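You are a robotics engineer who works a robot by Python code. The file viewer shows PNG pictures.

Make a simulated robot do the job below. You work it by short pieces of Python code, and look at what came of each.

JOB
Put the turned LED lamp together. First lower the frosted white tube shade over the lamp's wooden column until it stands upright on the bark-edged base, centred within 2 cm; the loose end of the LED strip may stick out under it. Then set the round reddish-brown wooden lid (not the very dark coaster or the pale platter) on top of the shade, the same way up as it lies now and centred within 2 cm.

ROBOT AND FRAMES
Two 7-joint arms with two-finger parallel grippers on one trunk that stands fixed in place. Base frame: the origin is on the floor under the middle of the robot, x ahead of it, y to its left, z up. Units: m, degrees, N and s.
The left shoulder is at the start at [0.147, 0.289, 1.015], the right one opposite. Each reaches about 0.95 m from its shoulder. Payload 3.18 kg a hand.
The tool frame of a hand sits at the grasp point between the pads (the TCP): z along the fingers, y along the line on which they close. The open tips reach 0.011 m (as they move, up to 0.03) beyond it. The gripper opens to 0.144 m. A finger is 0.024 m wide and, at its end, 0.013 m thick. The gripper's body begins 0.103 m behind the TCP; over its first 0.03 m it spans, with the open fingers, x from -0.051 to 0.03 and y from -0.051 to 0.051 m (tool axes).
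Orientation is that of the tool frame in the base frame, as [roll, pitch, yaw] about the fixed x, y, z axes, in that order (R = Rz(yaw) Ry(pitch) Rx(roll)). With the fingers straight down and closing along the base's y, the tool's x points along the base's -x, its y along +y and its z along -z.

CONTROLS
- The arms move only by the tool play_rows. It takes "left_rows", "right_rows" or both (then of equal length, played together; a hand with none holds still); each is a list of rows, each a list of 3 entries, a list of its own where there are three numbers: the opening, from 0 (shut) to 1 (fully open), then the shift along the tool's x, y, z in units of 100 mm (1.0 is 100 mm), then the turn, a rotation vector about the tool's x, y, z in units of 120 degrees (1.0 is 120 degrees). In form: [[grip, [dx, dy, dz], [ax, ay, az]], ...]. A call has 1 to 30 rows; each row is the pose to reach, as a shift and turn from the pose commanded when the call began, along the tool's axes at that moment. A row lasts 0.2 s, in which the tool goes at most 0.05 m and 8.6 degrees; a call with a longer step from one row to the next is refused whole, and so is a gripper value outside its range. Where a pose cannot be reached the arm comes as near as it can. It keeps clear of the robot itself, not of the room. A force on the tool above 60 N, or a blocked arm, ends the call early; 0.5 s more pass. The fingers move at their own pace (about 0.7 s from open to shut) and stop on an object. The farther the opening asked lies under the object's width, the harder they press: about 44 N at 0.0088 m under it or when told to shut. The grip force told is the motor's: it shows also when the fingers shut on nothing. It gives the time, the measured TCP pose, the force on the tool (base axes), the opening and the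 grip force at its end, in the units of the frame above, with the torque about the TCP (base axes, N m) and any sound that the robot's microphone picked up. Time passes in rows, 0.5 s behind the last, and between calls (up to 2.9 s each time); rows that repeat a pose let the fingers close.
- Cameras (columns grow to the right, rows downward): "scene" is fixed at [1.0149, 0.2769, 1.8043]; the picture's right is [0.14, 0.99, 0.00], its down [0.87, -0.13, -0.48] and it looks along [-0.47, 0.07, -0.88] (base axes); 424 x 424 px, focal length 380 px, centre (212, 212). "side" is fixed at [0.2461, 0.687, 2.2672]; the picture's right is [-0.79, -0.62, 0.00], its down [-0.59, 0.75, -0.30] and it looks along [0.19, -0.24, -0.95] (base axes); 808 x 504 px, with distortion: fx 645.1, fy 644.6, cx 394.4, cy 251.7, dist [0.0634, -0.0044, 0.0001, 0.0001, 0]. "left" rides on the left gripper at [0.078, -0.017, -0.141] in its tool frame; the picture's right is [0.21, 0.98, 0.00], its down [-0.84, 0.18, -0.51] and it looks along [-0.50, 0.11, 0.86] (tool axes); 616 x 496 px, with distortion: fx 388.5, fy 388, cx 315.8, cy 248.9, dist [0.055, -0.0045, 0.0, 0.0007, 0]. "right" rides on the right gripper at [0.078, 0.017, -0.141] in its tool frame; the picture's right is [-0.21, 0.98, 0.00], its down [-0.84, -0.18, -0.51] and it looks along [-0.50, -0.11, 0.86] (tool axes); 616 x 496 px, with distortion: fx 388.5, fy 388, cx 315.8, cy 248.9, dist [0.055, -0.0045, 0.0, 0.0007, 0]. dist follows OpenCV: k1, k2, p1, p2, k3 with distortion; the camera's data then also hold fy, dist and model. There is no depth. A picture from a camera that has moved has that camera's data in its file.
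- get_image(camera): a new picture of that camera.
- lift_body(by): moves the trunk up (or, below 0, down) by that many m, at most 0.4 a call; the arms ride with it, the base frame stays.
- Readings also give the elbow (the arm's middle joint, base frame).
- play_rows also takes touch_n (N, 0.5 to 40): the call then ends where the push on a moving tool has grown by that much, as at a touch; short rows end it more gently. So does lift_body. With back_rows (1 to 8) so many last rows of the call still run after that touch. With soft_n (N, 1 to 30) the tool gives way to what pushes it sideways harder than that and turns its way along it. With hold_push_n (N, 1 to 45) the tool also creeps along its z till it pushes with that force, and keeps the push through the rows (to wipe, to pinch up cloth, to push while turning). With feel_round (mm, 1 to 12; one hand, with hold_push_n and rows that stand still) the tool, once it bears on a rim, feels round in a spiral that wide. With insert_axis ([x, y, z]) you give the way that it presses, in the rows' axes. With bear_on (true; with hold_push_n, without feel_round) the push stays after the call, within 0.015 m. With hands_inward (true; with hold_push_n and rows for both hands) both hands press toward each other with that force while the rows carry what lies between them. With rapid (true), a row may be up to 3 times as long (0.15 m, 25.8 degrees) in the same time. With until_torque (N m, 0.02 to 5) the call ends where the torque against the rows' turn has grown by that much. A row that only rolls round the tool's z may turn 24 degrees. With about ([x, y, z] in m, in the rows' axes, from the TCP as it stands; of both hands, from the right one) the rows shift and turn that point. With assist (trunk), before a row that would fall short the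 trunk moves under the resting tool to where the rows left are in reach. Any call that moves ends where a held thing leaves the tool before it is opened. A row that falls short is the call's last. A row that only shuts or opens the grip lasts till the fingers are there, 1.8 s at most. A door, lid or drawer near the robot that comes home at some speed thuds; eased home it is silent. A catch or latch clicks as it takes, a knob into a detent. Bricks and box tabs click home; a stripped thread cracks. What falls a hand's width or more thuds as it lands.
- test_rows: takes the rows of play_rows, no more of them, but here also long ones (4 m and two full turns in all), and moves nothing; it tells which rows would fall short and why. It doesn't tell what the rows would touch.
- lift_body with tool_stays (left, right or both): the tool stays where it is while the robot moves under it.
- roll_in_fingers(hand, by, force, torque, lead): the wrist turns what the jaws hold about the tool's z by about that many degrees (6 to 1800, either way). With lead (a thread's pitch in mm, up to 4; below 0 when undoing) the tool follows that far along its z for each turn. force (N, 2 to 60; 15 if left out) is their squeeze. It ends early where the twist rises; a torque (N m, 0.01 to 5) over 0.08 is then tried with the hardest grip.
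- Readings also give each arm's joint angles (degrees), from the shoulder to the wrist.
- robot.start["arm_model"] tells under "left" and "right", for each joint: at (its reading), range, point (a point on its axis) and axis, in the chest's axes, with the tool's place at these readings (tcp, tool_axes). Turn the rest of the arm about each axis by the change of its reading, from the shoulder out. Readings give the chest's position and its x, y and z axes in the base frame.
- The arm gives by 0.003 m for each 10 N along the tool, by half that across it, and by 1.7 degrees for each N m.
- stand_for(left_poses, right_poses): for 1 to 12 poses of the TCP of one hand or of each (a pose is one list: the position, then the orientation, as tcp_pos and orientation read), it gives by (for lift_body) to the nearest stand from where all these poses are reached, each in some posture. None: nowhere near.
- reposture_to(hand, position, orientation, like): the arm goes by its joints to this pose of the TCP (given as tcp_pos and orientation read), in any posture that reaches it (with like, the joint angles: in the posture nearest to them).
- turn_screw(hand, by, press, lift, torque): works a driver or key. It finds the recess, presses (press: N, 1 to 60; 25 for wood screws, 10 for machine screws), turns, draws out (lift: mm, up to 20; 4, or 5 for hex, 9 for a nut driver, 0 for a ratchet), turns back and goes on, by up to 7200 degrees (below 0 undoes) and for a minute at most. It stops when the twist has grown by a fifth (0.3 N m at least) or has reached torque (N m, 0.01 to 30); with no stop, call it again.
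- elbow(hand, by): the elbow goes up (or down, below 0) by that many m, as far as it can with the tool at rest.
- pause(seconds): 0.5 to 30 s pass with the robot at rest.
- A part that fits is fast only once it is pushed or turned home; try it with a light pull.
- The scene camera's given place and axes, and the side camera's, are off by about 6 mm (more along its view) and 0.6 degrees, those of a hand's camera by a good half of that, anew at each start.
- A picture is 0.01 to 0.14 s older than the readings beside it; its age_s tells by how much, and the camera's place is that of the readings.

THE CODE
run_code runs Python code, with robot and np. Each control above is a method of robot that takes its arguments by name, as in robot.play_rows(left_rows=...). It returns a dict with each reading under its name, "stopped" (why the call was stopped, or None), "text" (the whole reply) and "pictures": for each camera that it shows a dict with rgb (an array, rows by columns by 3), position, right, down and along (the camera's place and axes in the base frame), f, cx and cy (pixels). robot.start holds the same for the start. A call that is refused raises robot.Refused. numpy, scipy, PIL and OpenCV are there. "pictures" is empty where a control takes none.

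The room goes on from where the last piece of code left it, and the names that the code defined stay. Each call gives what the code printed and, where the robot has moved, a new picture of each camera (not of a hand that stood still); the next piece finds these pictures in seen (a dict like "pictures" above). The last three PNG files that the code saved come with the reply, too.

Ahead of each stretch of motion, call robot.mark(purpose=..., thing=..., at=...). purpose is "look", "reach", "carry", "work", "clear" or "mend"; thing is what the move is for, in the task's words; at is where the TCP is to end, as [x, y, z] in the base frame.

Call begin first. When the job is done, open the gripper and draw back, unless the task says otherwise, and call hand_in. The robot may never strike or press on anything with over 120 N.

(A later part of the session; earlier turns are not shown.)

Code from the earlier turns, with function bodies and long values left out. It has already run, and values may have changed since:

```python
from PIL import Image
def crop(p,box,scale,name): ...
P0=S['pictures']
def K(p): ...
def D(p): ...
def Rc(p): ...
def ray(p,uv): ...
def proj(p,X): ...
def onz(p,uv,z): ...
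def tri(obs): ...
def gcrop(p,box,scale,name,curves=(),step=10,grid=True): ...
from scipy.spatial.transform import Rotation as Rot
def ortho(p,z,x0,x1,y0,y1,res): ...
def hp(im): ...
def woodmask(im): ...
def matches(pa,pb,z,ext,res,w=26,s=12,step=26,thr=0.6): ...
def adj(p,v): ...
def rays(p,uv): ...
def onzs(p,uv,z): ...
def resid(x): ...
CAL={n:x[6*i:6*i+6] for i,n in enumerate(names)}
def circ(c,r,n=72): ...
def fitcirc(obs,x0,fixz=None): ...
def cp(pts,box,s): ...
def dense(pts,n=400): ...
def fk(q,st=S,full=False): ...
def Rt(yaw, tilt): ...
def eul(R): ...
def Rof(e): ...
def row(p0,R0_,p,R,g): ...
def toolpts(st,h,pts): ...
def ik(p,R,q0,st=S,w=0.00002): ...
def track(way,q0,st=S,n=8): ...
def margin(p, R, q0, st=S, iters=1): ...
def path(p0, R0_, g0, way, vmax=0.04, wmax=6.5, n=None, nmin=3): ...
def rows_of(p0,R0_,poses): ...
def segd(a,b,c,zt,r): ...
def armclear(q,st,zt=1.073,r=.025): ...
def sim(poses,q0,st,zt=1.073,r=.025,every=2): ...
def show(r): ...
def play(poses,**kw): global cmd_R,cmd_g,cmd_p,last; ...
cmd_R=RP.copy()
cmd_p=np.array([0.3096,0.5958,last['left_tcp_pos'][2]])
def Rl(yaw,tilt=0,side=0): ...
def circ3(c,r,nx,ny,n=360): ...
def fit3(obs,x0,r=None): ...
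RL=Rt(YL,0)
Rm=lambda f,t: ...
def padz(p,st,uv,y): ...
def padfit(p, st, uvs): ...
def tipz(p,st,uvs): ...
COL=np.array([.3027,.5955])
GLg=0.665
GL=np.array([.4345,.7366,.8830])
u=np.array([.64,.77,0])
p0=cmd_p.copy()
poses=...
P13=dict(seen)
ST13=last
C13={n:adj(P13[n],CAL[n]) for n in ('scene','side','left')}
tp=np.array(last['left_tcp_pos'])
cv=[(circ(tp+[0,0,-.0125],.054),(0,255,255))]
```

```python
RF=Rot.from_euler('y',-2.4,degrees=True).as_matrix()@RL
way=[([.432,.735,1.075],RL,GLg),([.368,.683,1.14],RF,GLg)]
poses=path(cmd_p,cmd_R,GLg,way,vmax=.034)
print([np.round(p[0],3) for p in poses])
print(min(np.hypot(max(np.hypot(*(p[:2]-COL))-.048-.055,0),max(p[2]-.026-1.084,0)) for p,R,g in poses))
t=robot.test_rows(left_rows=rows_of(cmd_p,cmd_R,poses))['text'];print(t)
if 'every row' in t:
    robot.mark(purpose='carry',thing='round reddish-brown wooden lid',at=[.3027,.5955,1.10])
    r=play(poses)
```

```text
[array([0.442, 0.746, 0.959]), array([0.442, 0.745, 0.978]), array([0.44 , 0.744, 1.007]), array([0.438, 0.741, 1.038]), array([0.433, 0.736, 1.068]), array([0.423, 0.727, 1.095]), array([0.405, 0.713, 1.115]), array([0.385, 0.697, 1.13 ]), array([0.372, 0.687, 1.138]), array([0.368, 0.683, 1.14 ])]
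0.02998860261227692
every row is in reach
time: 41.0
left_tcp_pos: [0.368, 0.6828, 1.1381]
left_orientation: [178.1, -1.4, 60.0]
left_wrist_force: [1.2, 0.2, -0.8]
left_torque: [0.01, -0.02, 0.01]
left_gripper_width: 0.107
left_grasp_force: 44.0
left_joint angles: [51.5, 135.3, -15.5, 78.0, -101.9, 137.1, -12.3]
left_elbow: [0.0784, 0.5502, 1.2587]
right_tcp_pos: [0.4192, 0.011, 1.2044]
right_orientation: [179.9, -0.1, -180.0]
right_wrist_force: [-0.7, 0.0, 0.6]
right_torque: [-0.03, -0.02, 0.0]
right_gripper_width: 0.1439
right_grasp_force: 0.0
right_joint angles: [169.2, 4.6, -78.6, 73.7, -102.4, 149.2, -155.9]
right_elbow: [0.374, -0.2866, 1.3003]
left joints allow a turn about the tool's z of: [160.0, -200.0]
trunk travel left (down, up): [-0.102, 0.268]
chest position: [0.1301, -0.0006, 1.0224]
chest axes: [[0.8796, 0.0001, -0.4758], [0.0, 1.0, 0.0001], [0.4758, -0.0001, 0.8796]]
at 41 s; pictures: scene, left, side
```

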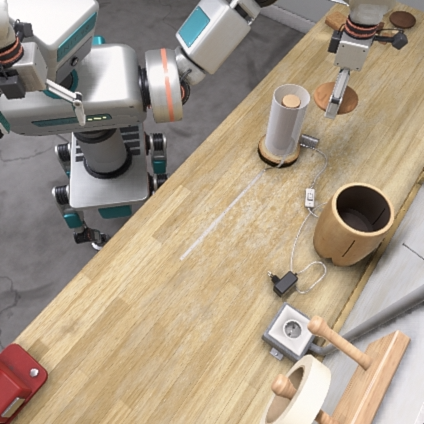

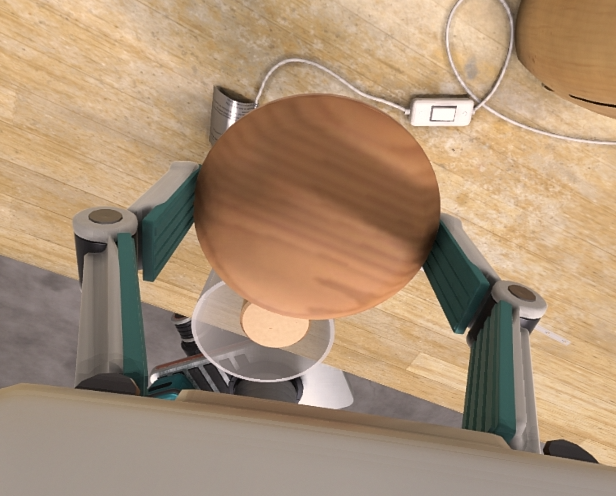

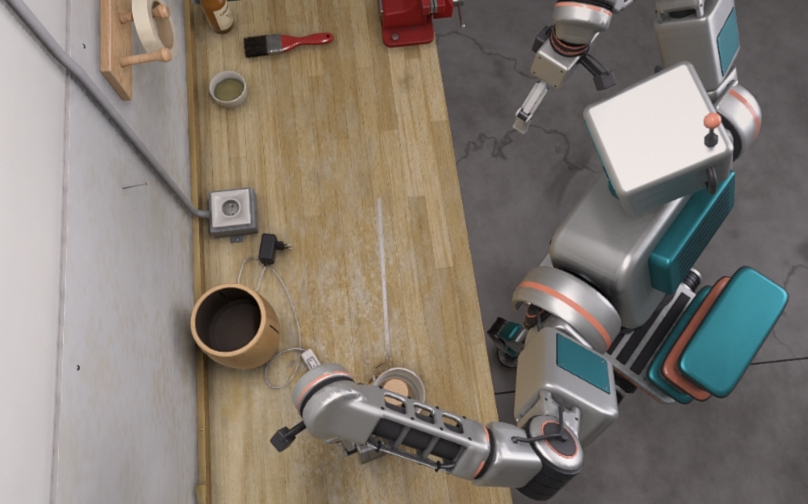

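```python
P14=dict(seen);ST14=last
C14={n:adj(P14[n],CAL[n]) for n in ('scene','side','left')}
gcrop(C14['left'],(180,265,350,395),6.5,'a.png',[(circ3([.3027,.5955,1.0812],.0474,-.045,0,72),(255,0,0)),(circ([.3109,.5952,1.0733],.023),(0,255,0))])
tp=np.array(last['left_tcp_pos']);Rn=Rof(last['left_orientation'])
gcrop(C14['scene'],(260,60,380,140),9,'b.png',[(circ3(tp+Rn[:,2]*.0125,.054,-.042,0,72),(0,255,255)),(circ3([.3027,.5955,1.0812],.0474,-.045,0,72),(255,0,0))])
lp=cp([(530,53),(36,520),(1021,490),(540,956),(170,195),(860,175),(880,830),(170,810),(330,93),(720,88),(975,320),(700,933),(340,917),(70,680)],(185,80),4)
for nm,Cc,st in(('13',C13,ST13),('14',C14,ST14)):
    p=Cc['left'];R=Rof(st['left_orientation']);t=np.array(st['left_tcp_pos'])
    pt=dict(p);pt['position']=R.T@(np.array(p['position'])-t)
    for k in('right','down','along'):pt[k]=R.T@np.array(p[k])
    print(nm,np.round(pt['position'],4),fitcirc([(pt,lp)],[0,0,.012,.054],fixz=.0125),fit3([(pt,lp)],[0,0,.012,0,0,.054],r=.054))
```

```text
13 [ 0.0759 -0.0191 -0.1429] (array([-0.0001, -0.0017,  0.0125,  0.0543]), 0.00044) (array([ 0.0003, -0.0024,  0.0119, -0.0044,  0.0342,  0.054 ]), 0.58)
14 [ 0.077  -0.0196 -0.1445] (array([-0.0004, -0.0025,  0.0125,  0.055 ]), 0.00043) (array([ 0.0009, -0.0033,  0.0101, -0.0073,  0.0318,  0.054 ]), 0.58)
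at 41 s; pictures: a.png, b.png
```

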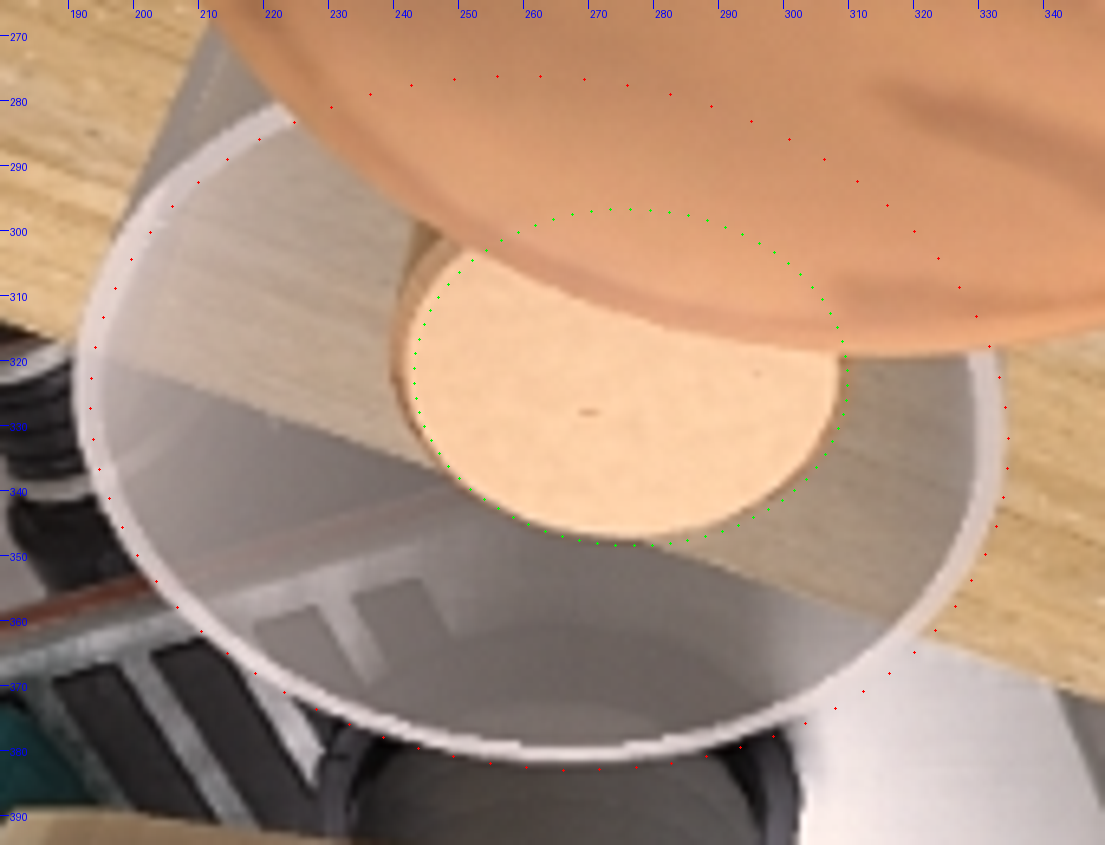

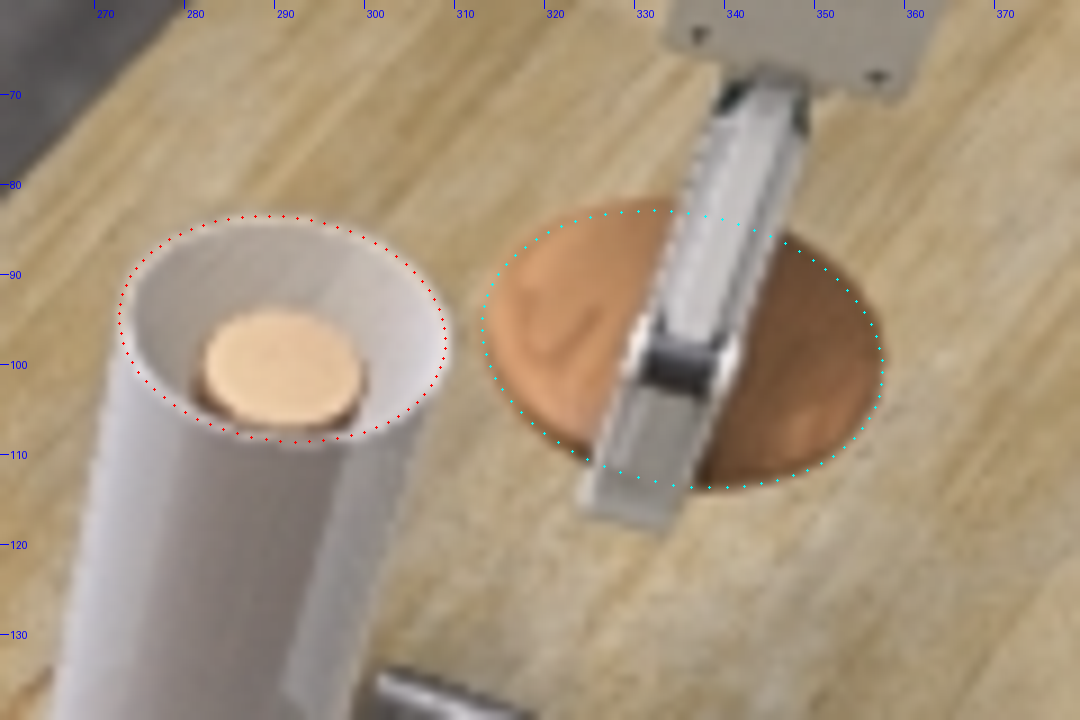

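```python
HV=np.array([.3020,.5950,1.122])
poses=path(cmd_p,cmd_R,GLg,[([.318,.617,1.136],RF,GLg),(HV,RF,GLg)],vmax=.028)
poses+=[poses[-1]]
robot.mark(purpose='carry',thing='round reddish-brown wooden lid',at=[.3028,.5950,1.10])
r=play(poses)
P15=dict(seen);ST15=last
```

```text
time: 43.0
left_tcp_pos: [0.3007, 0.5948, 1.1201]
left_orientation: [177.9, -1.1, 60.0]
left_wrist_force: [-0.4, 0.2, -0.3]
left_torque: [0.02, 0.0, 0.02]
left_gripper_width: 0.107
left_grasp_force: 43.6
left_joint angles: [71.0, 138.4, -18.7, 101.2, -100.9, 140.4, -0.6]
left_elbow: [-0.0107, 0.5394, 1.2282]
right_tcp_pos: [0.4193, 0.0112, 1.2044]
right_orientation: [179.9, 0.0, -180.0]
right_wrist_force: [0.7, 0.0, -0.6]
right_torque: [-0.03, 0.0, 0.05]
right_gripper_width: 0.1439
right_grasp_force: 0.1
right_joint angles: [169.6, 4.6, -78.6, 73.6, -102.4, 149.3, -156.0]
right_elbow: [0.3722, -0.2866, 1.2988]
left joints allow a turn about the tool's z of: [170.0, -180.0]
trunk travel left (down, up): [-0.102, 0.268]
chest position: [0.1299, 0.0003, 1.0218]
chest axes: [[0.8778, 0.0, -0.4789], [0.0, 1.0, -0.0001], [0.4789, 0.0001, 0.8778]]
at 43 s; pictures: scene, left, side
```

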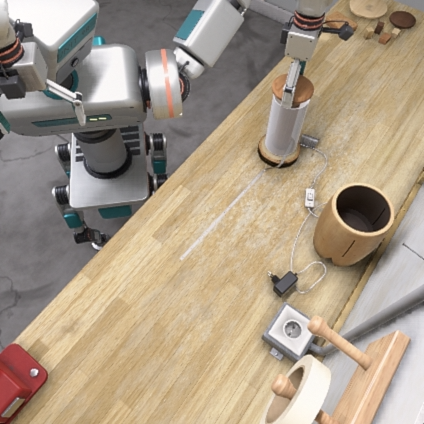

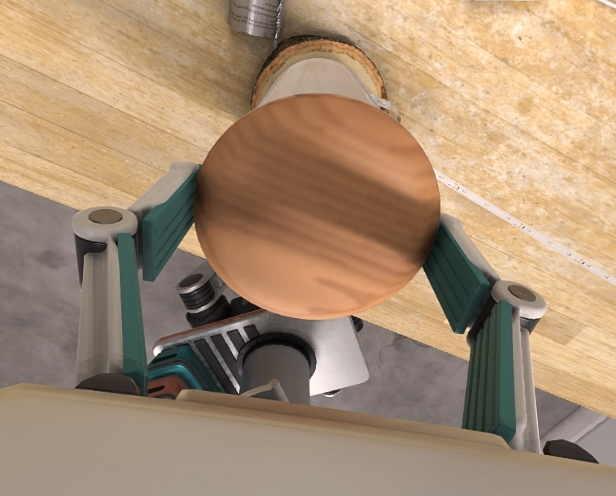

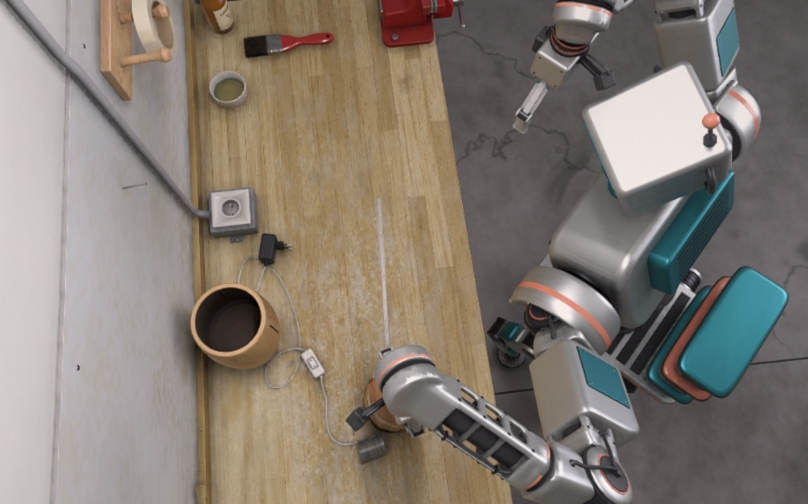

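```python
C15={n:adj(P15[n],CAL[n]) for n in ('scene','side','left')}
TT=np.array([.3027,.5955,1.0812]);nn=np.array([-.042,0,1.])
cv=[(circ3(TT+nn*.027,.054,-.042,0,72),(0,255,255)),(circ3(TT,.0474,-.045,0,72),(255,0,0))]
gcrop(C15['scene'],(255,55,335,135),11,'a.png',cv)
gcrop(C15['side'],(345,345,445,445),9,'b.png',cv)
gcrop(C15['left'],(185,20,455,330),3.4,'c.png',cv+[(circ([.310,.596,.896],.0475),(0,0,255))],step=20)
```

```text
at 43 s; pictures: a.png, b.png, c.png
```

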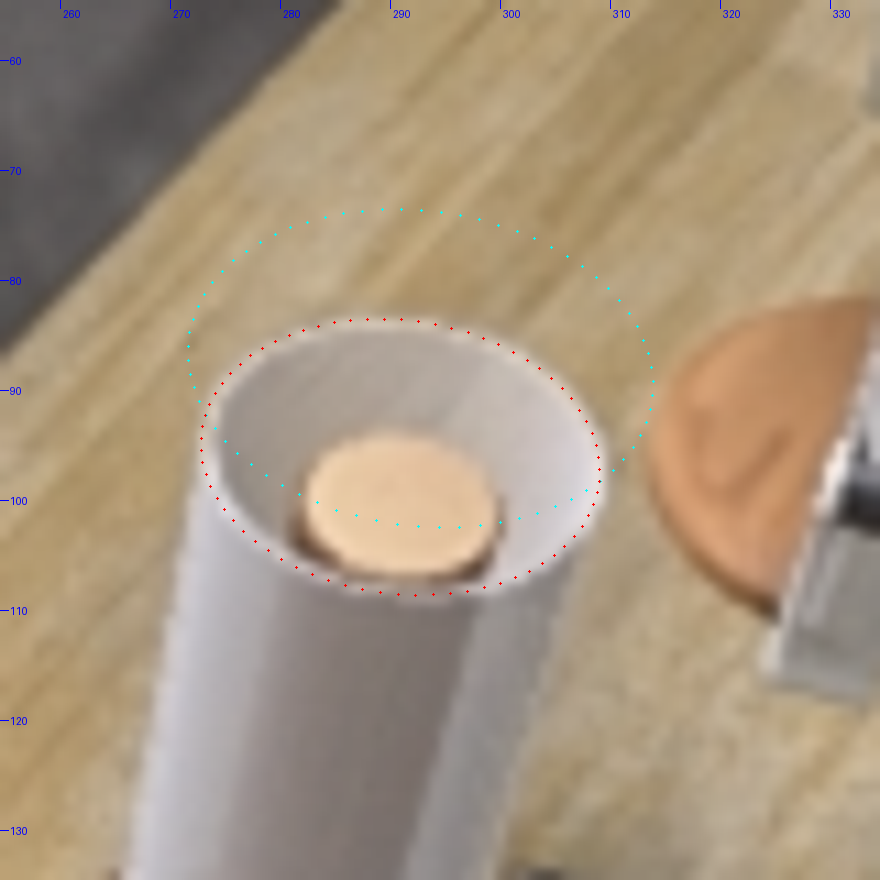

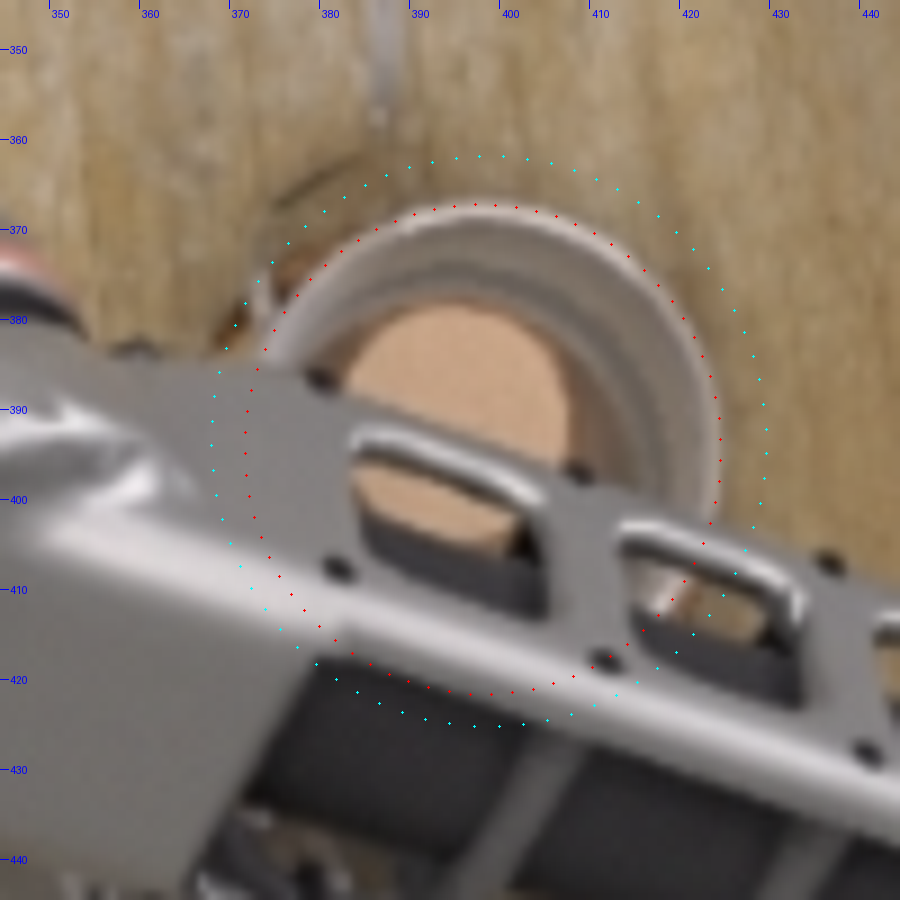

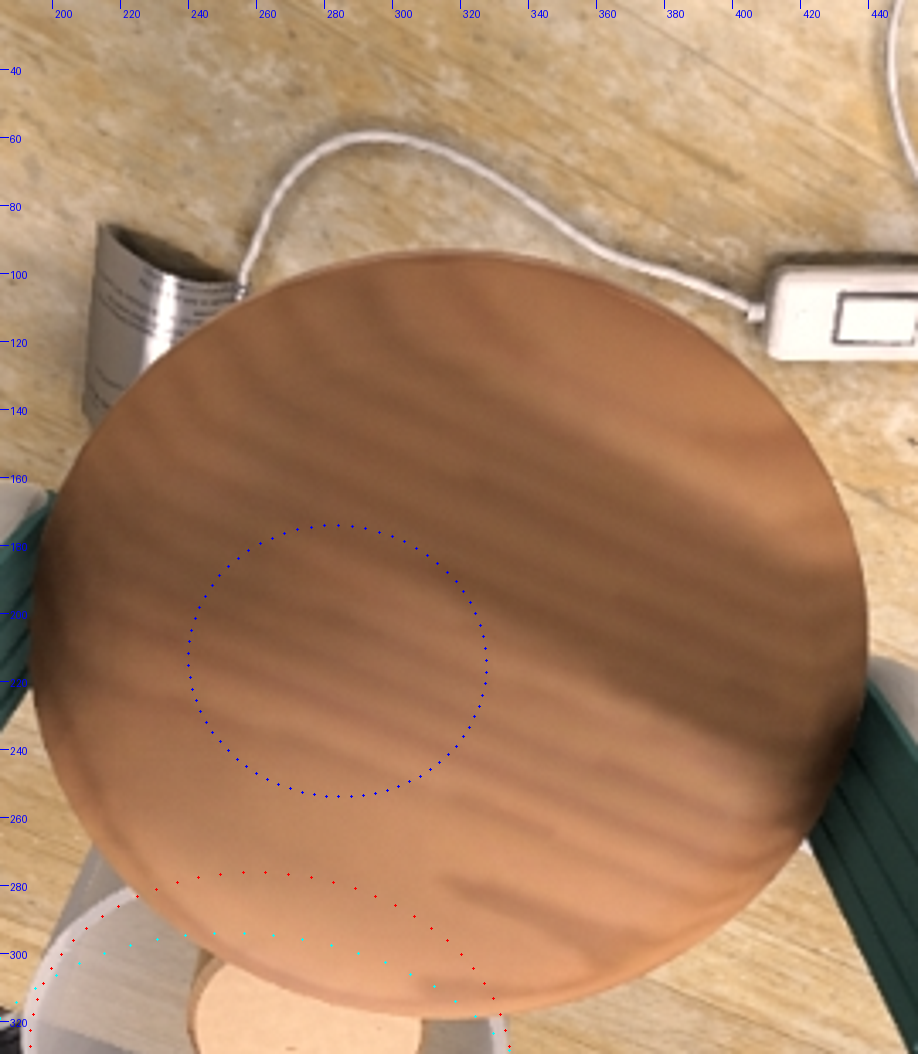

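```python
P15=dict(seen)
C15={n:adj(P15[n],CAL[n]) for n in ('scene','side','left')}
gcrop(C15['scene'],(255,55,335,135),11,'a.png',cv)
gcrop(C15['side'],(345,345,445,445),9,'b.png',cv)
gcrop(C15['left'],(185,20,455,330),3.4,'c.png',cv+[(circ([.310,.596,.896],.0475),(0,0,255))],step=20)
```

```text
at 43 s; pictures: a.png, b.png, c.png
```

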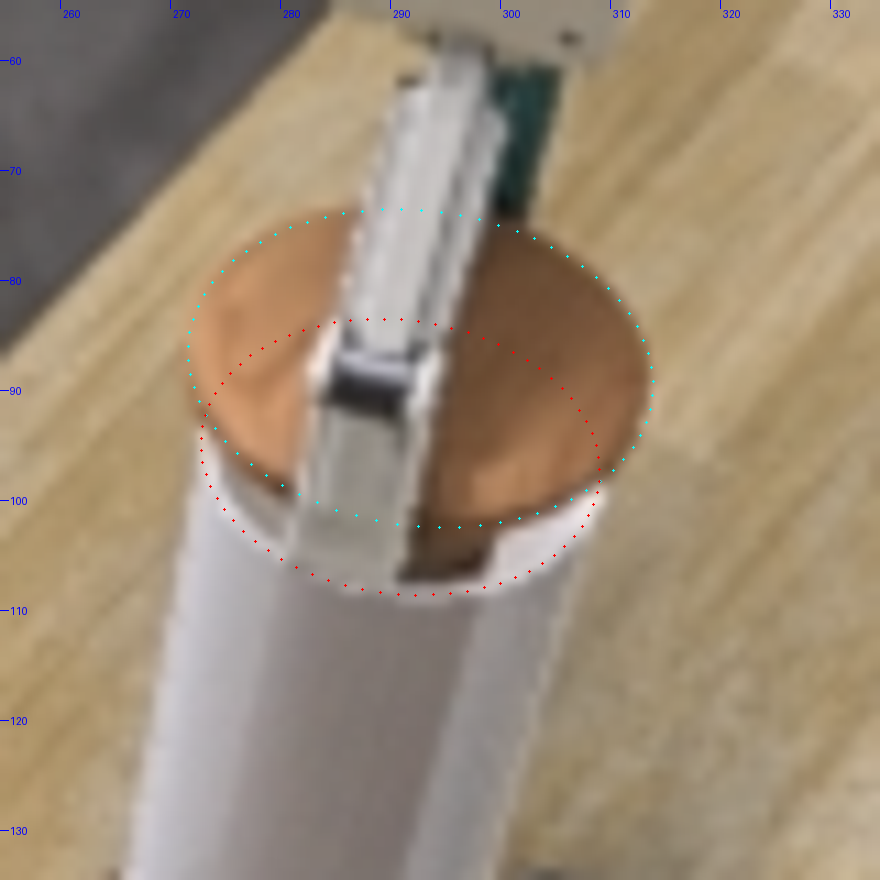

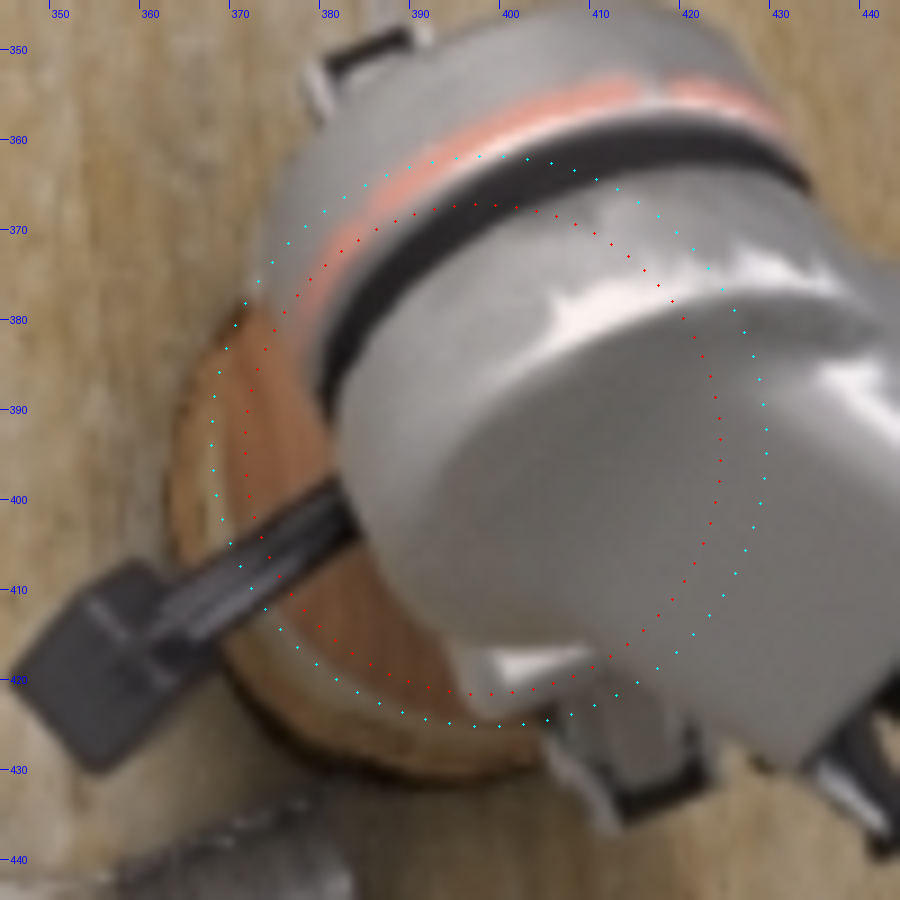

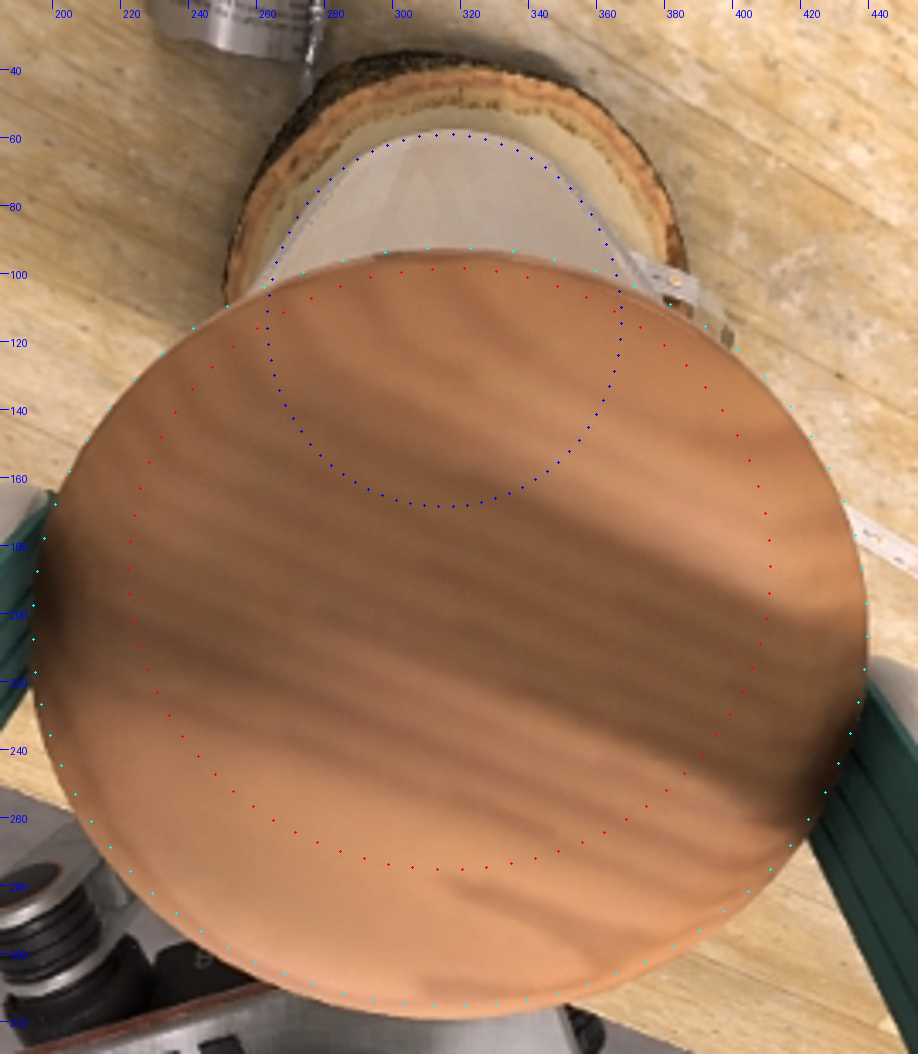

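```python
p0=cmd_p.copy()
poses=[(p0-nn*0.002*k+np.array([.0006,.0006,0])*min(1,k/3),RF,GLg) for k in range(1,17)]
robot.mark(purpose='carry',thing='round reddish-brown wooden lid',at=[.3033,.5956,1.10])
r=play(poses,touch_n=3.0)
```

```text
time: 46.1
left_tcp_pos: [0.3028, 0.596, 1.1012]
left_orientation: [177.9, -1.2, 59.9]
left_wrist_force: [-0.4, -1.3, 0.7]
left_torque: [-0.01, -0.03, 0.02]
left_gripper_width: 0.107
left_grasp_force: 44.3
left_joint angles: [73.8, 136.3, -20.6, 104.4, -101.3, 138.3, 2.8]
left_elbow: [-0.0139, 0.5474, 1.2113]
right_tcp_pos: [0.4192, 0.0109, 1.2044]
right_orientation: [179.9, -0.1, 179.9]
right_wrist_force: [0.2, -0.4, 0.3]
right_torque: [0.02, -0.01, -0.02]
right_gripper_width: 0.1436
right_grasp_force: 0.0
right_joint angles: [169.6, 4.6, -78.6, 73.6, -102.4, 149.3, -156.0]
right_elbow: [0.3719, -0.2874, 1.2993]
left joints allow a turn about the tool's z of: [170.0, -180.0]
trunk travel left (down, up): [-0.102, 0.268]
chest position: [0.1299, 0.0001, 1.0218]
chest axes: [[0.8778, 0.0, -0.479], [0.0, 1.0, 0.0001], [0.479, -0.0001, 0.8778]]
stopped in row 13 (left hand): the force on the tool changed by as much as was asked; the commanded pose now lies on the row's line, as far along as the tool got
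at 46 s; pictures: scene, left, side
```

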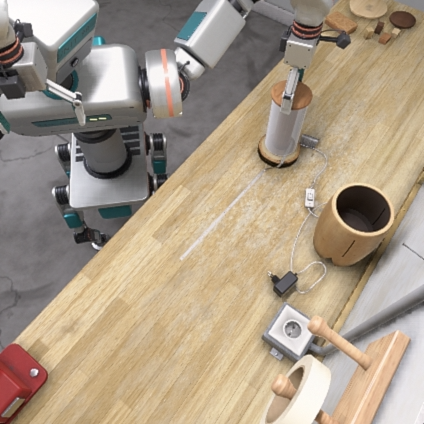

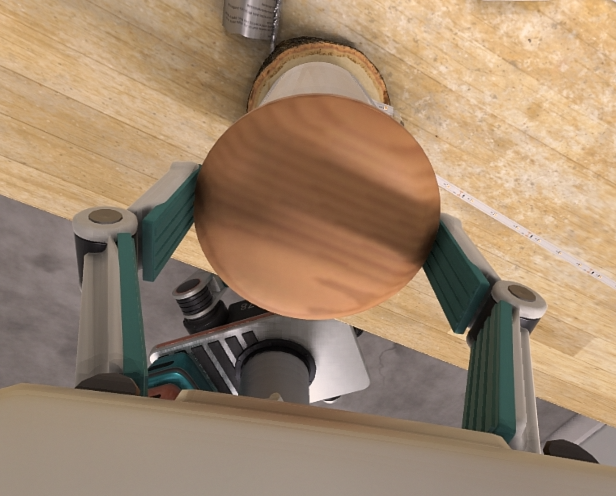

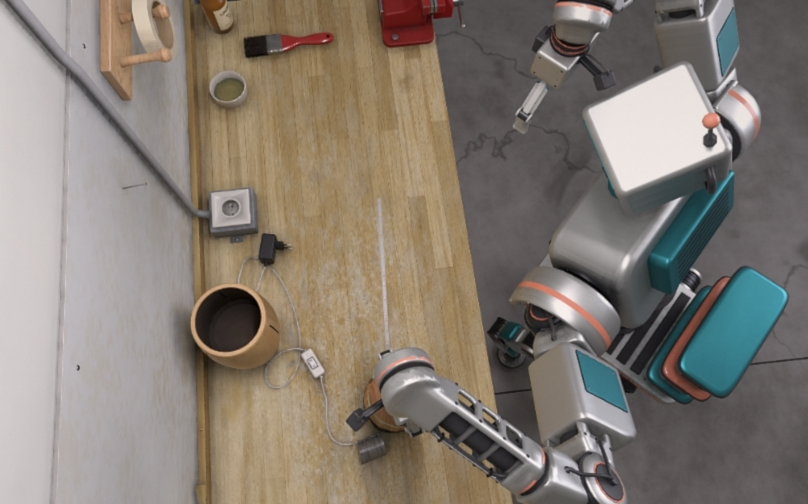

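```python
cmd_R=RF.copy()
p0=cmd_p.copy();END=np.array([.325,.625,1.215])
poses=[(p0,RF,.76),(p0,RF,.84),(p0+nn*.001,RF,.94)]
poses+=path(p0+nn*.001,RF,.96,[(p0+nn*.05,RF,1.0),(END,RF,1.0)],vmax=.03)
t=robot.test_rows(left_rows=rows_of(cmd_p,cmd_R,poses))['text'];print(t)
if 'every row' in t:
    robot.mark(purpose='clear',thing='round reddish-brown wooden lid',at=[float(v) for v in END])
    r=play(poses)
```

```text
every row is in reach
time: 48.6
left_tcp_pos: [0.3267, 0.6244, 1.2128]
left_orientation: [177.8, -1.0, 59.9]
left_wrist_force: [1.5, 0.4, 0.2]
left_torque: [0.01, 0.01, -0.03]
left_gripper_width: 0.1442
left_grasp_force: 0.1
left_joint angles: [52.9, 146.7, -15.7, 77.0, -101.0, 149.2, -23.1]
left_elbow: [0.0477, 0.4939, 1.2985]
right_tcp_pos: [0.4193, 0.0111, 1.2044]
right_orientation: [179.9, 0.0, -180.0]
right_wrist_force: [0.1, 0.2, 0.4]
right_torque: [0.01, -0.01, 0.0]
right_gripper_width: 0.1441
right_grasp_force: 0.0
right_joint angles: [169.4, 4.6, -78.6, 73.7, -102.4, 149.3, -155.9]
right_elbow: [0.3712, -0.2882, 1.2972]
left joints allow a turn about the tool's z of: [150.0, -200.0]
trunk travel left (down, up): [-0.102, 0.268]
chest position: [0.1297, 0.0002, 1.0222]
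chest axes: [[0.8786, 0.0, -0.4776], [0.0, 1.0, 0.0], [0.4776, 0.0, 0.8786]]
at 49 s; pictures: scene, left, side
```

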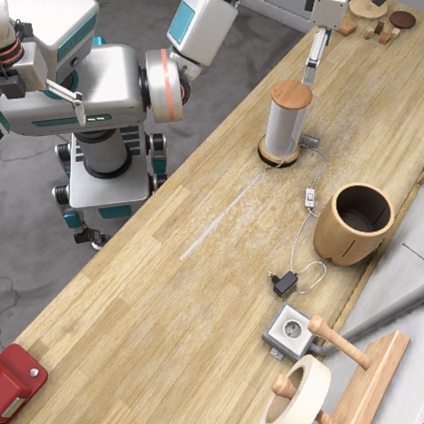

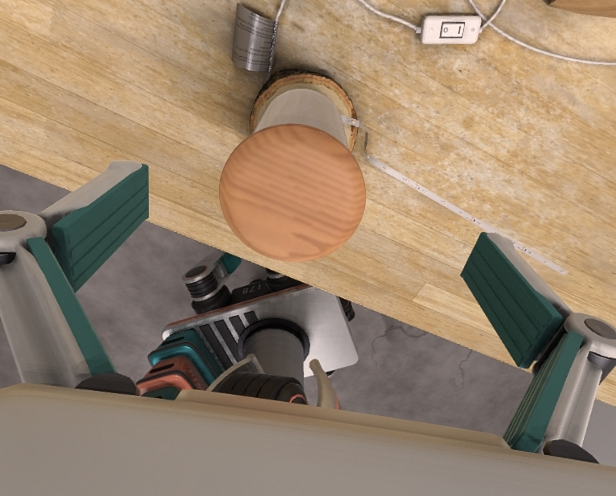

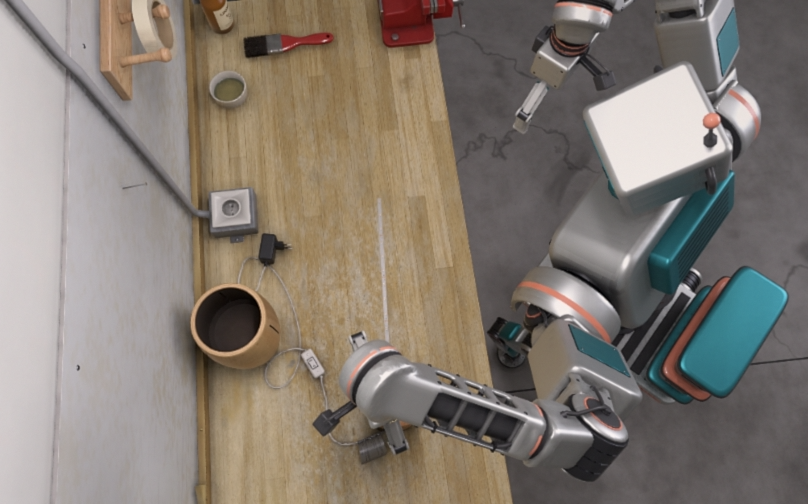

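```python
P16=dict(seen)
C16={n:adj(P16[n],CAL[n]) for n in ('scene','side','left')}
cv=[(circ3(TT+nn*.008,.054,-.042,0,72),(0,255,255)),(circ([.310,.596,.896],.0475),(0,0,255))]
gcrop(C16['scene'],(245,65,345,180),8,'a.png',cv)
gcrop(C16['left'],(205,55,385,275),4.5,'b.png',cv,step=20)
A=np.asarray(P0['scene']['rgb']).astype(np.uint8);B=np.asarray(P16['scene']['rgb']).astype(np.uint8)
Image.fromarray(np.hstack([A,B])).resize((1696,848),Image.BICUBIC).save('c.png')
```

```text
at 49 s; pictures: a.png, b.png, c.png
```

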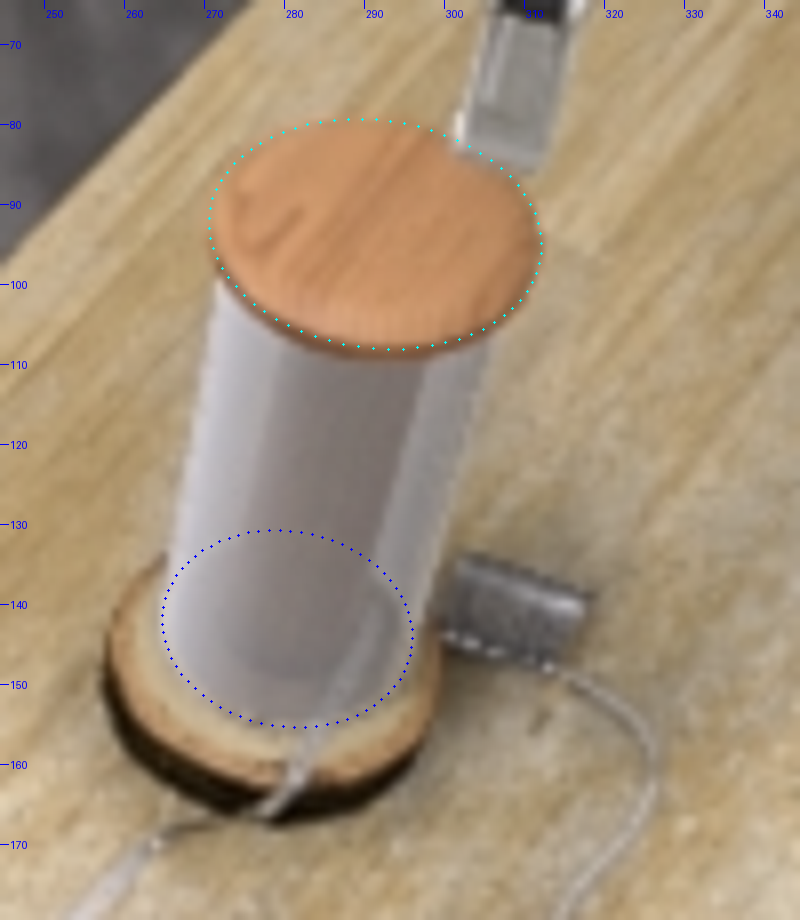

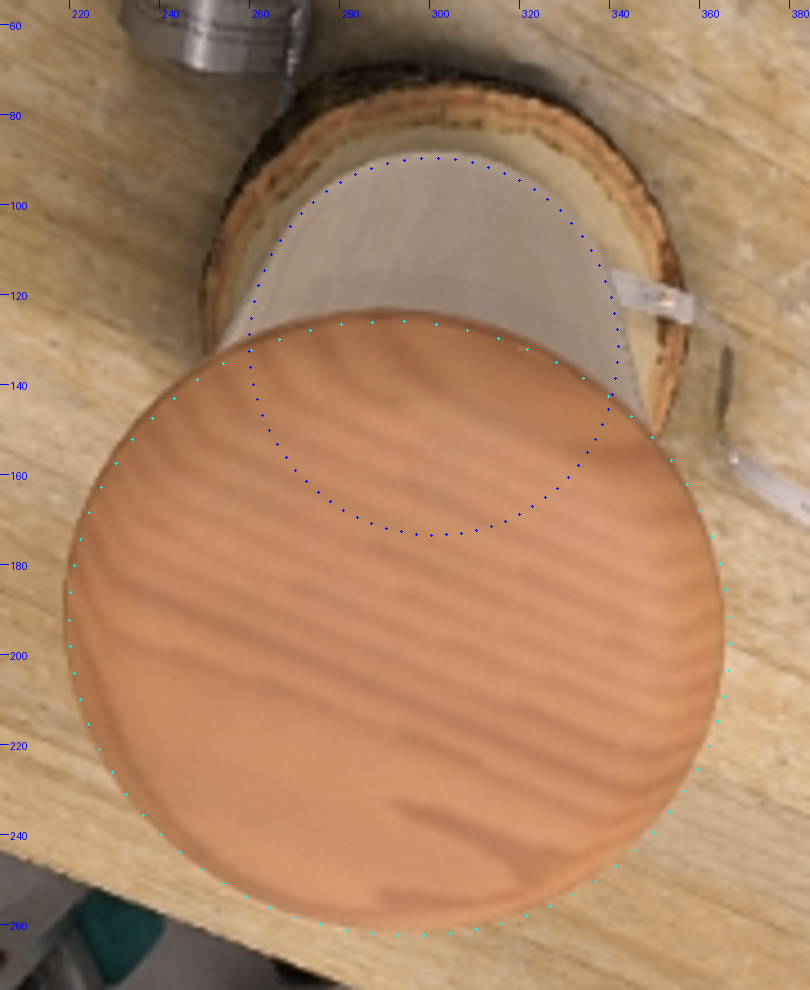

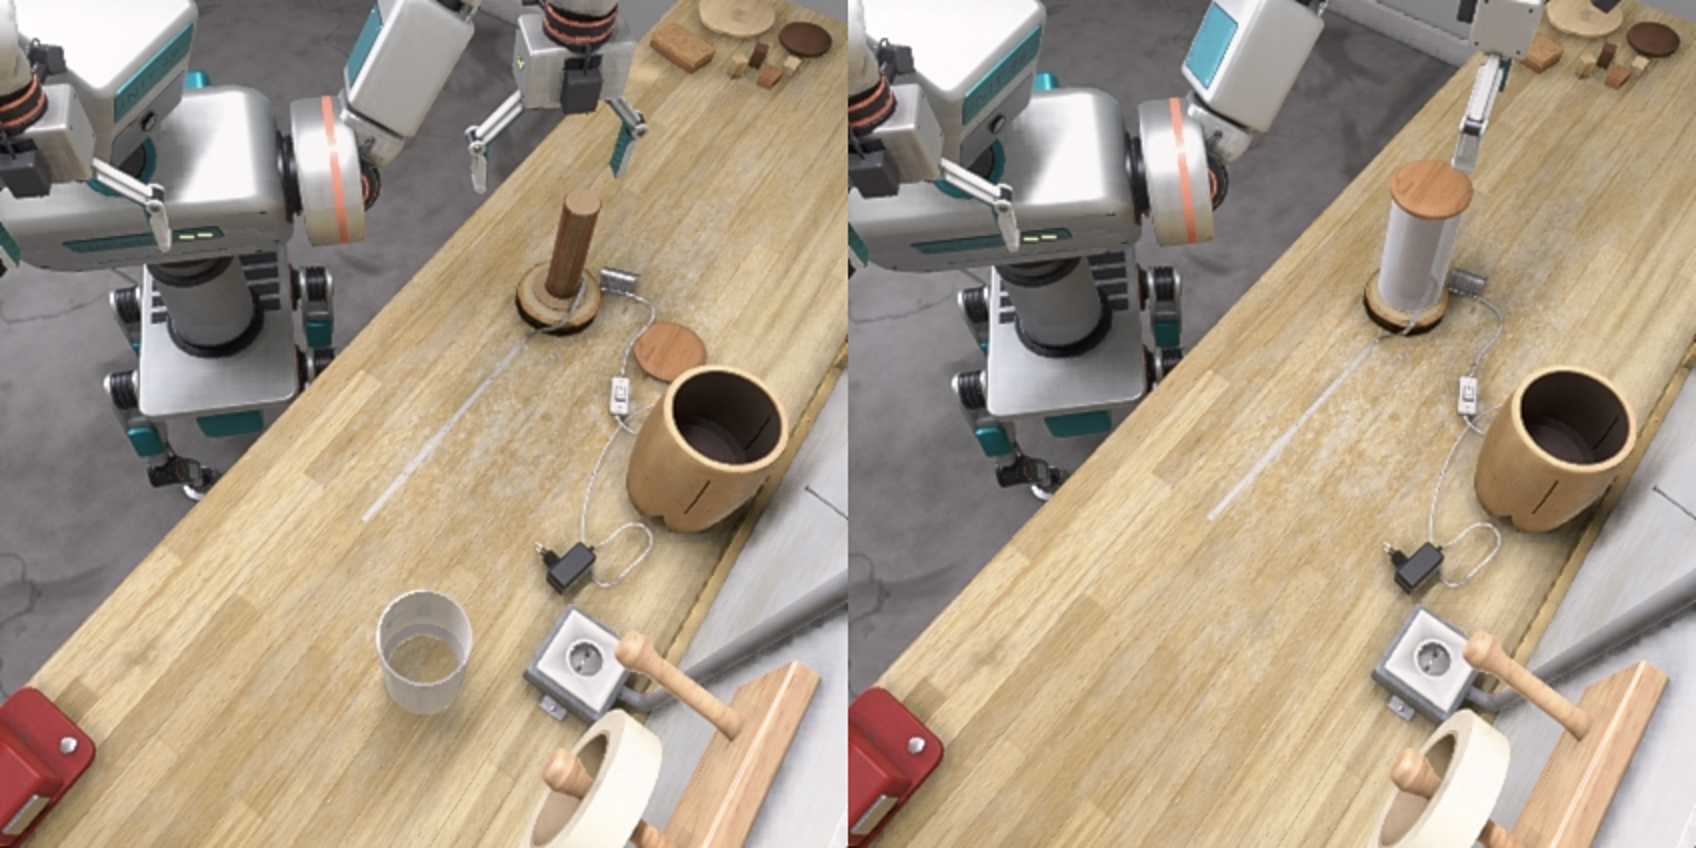

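Request:
hand_in()

```text
Handed in.
```

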